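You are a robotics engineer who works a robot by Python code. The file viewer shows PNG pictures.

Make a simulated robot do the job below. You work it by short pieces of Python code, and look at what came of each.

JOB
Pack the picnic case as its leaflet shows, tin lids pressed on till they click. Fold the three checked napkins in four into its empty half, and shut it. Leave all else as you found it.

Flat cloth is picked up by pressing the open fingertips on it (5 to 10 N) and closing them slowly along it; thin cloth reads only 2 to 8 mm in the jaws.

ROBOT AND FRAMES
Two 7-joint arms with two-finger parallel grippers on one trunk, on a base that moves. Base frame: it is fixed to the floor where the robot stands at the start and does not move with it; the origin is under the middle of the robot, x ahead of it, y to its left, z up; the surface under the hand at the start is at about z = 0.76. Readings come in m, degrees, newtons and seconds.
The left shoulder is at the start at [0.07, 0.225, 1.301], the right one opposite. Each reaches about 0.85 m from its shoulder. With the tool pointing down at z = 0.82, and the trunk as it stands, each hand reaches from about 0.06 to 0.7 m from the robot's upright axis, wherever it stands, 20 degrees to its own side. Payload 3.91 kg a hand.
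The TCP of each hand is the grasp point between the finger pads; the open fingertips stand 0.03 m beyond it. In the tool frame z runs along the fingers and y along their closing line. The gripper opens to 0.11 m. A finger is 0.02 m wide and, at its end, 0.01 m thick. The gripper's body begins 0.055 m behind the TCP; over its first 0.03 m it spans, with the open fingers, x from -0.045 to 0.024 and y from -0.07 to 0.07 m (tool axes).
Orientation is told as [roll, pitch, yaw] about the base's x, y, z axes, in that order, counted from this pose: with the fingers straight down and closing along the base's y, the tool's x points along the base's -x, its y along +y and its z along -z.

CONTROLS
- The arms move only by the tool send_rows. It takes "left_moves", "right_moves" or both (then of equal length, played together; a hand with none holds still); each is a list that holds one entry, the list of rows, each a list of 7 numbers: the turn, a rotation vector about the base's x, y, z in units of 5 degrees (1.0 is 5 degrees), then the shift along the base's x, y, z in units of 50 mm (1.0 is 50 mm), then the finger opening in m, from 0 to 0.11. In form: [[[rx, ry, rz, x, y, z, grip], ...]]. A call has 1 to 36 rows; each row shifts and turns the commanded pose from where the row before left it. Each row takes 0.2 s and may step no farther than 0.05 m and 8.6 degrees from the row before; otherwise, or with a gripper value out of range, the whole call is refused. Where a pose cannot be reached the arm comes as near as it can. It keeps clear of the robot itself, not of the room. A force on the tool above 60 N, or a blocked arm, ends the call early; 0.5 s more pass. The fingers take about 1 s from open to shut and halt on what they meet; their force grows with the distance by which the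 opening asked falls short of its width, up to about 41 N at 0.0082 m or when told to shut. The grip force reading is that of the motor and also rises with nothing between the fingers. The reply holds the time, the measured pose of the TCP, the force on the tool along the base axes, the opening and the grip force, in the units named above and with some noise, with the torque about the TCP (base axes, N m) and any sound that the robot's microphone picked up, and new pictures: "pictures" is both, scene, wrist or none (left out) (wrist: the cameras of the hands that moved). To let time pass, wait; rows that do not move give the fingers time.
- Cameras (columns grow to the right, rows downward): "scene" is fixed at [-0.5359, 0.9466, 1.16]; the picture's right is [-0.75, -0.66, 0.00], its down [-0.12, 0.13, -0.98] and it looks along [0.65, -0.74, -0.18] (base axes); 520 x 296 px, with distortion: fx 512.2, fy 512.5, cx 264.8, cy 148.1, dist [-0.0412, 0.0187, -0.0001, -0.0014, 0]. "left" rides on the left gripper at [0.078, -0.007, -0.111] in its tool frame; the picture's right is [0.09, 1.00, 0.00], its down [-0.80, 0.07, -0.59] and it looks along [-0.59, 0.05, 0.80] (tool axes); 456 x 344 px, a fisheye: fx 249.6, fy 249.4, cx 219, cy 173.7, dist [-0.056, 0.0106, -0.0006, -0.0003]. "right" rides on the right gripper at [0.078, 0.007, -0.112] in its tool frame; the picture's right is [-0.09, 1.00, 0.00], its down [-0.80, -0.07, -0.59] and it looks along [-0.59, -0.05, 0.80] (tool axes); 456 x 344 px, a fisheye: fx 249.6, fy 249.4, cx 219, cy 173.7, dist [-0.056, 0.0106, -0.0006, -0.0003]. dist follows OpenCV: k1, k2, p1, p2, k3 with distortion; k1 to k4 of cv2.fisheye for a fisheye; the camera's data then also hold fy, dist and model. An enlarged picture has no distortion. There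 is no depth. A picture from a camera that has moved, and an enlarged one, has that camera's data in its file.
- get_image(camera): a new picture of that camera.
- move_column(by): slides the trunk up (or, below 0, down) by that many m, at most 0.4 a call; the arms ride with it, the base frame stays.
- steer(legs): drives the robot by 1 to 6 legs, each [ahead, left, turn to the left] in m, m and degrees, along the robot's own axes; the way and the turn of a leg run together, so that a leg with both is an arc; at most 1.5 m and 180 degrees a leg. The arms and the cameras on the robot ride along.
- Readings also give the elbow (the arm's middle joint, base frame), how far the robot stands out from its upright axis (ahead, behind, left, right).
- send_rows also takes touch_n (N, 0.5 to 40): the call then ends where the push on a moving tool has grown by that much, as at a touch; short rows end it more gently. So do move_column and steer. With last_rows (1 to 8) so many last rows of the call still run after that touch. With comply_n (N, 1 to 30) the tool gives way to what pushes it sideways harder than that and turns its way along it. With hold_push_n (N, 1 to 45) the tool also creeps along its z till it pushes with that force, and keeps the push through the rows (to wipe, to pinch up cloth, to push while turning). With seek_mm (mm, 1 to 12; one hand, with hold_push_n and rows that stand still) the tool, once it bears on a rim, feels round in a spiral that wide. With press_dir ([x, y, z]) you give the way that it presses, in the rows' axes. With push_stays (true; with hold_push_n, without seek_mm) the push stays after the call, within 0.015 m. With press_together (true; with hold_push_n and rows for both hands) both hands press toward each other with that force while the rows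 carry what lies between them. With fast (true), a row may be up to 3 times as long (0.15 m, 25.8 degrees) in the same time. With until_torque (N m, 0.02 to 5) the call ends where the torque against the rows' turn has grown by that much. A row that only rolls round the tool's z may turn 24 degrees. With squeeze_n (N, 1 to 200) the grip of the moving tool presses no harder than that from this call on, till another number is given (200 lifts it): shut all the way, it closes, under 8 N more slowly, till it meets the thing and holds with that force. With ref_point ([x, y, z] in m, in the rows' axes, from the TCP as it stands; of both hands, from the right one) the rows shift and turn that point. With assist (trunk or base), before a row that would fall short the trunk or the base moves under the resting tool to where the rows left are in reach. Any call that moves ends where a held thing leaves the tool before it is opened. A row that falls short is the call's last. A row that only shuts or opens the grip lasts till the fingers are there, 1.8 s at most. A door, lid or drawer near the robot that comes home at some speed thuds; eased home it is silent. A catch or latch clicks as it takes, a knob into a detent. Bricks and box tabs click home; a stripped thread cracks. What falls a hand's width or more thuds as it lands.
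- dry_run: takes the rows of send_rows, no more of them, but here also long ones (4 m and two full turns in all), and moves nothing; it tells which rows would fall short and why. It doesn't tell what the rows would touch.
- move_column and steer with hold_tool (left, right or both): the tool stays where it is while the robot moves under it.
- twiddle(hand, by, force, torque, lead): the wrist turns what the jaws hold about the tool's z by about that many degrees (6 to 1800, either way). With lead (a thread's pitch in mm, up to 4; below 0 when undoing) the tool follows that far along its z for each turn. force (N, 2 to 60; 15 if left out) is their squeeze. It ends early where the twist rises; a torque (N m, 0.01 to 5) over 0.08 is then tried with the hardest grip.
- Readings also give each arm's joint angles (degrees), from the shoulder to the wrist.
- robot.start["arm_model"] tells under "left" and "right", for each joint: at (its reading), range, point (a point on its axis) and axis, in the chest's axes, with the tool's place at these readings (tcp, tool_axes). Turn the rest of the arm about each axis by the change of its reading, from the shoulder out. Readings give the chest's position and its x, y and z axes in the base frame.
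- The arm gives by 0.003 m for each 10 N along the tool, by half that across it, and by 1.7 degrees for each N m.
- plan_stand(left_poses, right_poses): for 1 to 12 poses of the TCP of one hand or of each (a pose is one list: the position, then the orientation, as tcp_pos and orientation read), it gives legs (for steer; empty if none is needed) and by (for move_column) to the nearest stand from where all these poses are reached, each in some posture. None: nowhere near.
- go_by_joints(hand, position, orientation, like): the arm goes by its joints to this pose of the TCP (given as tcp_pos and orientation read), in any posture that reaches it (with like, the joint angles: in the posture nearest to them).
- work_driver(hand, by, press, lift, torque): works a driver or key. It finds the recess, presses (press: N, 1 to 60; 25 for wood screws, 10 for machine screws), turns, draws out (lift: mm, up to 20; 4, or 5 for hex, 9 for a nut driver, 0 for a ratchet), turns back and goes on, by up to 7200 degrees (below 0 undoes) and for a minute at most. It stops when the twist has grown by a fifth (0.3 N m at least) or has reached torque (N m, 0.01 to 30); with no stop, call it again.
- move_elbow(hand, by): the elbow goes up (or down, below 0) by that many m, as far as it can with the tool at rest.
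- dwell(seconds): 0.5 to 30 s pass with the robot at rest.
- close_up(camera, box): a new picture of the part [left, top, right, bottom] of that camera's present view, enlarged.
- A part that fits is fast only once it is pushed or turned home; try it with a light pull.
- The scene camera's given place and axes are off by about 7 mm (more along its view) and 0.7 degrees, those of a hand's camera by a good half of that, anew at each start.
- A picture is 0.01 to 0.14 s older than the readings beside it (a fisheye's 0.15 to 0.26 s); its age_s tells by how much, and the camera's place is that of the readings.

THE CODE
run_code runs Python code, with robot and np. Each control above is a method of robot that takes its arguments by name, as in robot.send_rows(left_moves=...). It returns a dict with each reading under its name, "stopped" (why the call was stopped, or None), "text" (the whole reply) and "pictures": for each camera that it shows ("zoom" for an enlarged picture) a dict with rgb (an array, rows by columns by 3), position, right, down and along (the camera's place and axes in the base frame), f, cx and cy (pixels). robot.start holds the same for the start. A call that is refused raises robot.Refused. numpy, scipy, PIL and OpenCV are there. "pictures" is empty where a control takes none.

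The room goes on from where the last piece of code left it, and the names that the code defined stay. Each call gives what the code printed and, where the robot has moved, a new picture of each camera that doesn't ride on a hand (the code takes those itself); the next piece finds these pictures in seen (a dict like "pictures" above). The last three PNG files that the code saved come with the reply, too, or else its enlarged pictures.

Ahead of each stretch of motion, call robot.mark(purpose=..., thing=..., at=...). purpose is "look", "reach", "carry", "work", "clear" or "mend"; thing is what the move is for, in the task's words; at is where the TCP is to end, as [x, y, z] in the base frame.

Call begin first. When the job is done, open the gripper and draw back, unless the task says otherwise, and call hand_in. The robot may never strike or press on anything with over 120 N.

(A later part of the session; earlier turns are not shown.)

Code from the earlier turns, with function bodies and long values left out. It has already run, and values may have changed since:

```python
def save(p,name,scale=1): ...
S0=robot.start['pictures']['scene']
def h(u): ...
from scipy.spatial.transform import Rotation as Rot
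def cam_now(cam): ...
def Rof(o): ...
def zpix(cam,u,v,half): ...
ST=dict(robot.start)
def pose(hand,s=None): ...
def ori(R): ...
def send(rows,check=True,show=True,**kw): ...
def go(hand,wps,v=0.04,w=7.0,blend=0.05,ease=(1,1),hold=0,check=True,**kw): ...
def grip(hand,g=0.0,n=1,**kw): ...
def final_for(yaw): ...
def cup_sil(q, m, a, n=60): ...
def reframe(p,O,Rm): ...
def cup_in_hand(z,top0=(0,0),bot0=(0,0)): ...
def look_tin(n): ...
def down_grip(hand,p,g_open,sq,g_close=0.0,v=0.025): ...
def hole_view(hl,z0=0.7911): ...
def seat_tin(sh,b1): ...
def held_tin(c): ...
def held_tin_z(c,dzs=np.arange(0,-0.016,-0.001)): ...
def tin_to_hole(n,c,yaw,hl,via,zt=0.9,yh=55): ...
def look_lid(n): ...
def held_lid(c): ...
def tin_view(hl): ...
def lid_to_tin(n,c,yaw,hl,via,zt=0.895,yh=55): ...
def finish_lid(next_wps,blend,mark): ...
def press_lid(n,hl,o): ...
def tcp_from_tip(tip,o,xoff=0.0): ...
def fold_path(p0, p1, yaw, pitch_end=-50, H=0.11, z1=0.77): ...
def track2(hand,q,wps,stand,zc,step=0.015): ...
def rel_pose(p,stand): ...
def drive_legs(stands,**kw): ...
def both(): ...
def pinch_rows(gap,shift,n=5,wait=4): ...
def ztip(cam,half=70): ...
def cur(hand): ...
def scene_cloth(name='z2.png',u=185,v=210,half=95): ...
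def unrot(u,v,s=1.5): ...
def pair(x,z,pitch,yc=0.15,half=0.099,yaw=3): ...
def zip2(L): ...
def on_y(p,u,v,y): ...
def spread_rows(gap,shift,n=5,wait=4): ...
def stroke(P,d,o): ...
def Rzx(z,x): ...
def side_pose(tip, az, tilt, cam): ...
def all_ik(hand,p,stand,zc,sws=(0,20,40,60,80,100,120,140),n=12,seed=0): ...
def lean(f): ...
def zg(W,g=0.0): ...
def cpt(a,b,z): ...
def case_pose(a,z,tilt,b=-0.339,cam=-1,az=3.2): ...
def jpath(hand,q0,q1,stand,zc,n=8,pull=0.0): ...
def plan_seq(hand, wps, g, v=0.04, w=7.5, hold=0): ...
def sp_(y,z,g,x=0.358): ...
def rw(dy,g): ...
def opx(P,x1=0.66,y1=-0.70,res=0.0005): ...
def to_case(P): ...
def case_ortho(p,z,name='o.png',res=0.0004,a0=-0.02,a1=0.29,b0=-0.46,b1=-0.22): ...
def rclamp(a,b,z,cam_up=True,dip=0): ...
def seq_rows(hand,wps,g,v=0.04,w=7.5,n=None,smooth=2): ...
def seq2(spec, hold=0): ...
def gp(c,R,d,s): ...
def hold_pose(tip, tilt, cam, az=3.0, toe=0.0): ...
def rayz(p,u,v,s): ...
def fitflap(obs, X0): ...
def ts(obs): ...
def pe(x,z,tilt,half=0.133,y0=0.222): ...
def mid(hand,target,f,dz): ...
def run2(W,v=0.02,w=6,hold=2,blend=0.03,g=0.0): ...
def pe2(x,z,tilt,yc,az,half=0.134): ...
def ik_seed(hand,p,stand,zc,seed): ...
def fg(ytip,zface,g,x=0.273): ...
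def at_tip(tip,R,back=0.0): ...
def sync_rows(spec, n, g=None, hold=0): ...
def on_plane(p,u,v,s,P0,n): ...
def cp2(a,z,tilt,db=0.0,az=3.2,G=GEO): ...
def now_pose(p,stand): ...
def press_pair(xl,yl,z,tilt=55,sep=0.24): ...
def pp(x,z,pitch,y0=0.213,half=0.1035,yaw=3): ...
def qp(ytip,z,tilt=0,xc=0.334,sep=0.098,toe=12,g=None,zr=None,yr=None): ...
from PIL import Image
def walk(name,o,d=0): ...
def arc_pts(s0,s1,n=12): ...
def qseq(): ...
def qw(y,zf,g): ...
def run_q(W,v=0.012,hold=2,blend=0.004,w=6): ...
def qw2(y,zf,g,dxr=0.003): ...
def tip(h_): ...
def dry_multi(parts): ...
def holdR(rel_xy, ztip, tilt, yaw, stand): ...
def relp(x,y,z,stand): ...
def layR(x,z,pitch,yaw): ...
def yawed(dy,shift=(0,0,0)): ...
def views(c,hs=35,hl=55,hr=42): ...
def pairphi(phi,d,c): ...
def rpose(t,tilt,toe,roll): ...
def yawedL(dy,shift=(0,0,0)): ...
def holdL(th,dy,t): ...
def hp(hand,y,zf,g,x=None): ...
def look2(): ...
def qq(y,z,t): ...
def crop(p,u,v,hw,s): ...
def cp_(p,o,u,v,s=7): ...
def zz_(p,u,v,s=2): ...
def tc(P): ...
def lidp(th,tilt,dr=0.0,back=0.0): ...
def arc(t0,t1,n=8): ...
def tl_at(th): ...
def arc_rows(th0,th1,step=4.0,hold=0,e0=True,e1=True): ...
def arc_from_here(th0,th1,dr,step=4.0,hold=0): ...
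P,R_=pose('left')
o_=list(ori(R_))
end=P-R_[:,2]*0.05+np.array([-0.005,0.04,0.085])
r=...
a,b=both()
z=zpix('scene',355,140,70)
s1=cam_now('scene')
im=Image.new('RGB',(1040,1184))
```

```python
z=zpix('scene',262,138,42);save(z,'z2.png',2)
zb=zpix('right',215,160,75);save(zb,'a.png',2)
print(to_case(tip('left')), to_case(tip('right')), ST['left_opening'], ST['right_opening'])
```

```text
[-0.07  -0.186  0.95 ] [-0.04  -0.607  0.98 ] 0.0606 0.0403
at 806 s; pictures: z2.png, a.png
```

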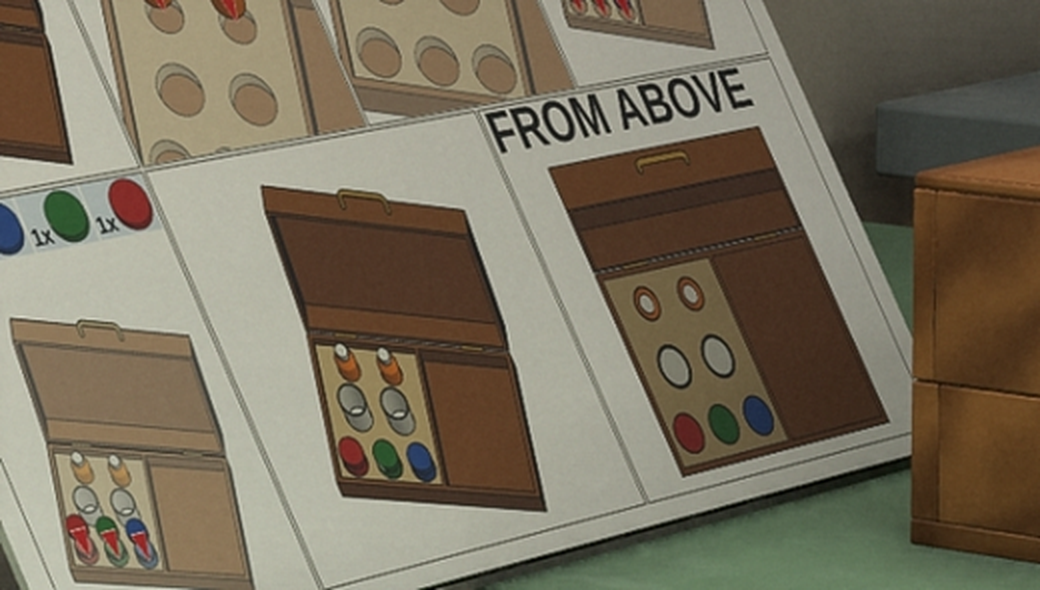

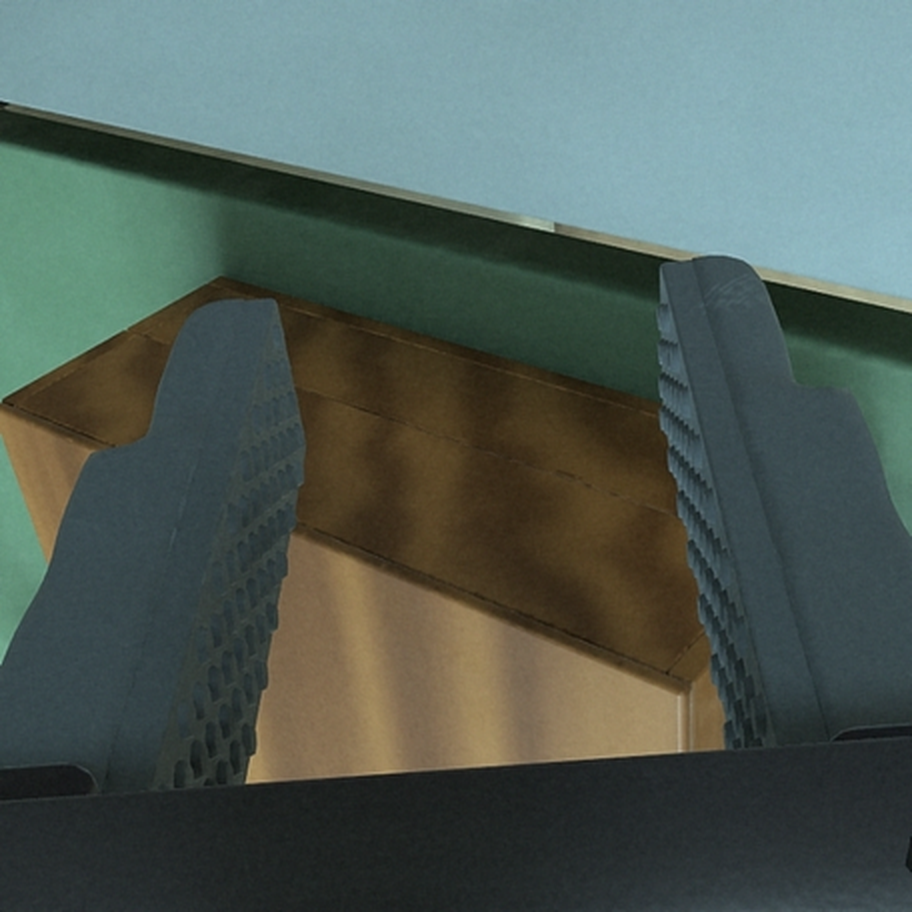

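Request:
hand_in()

```text
Handed in.
```

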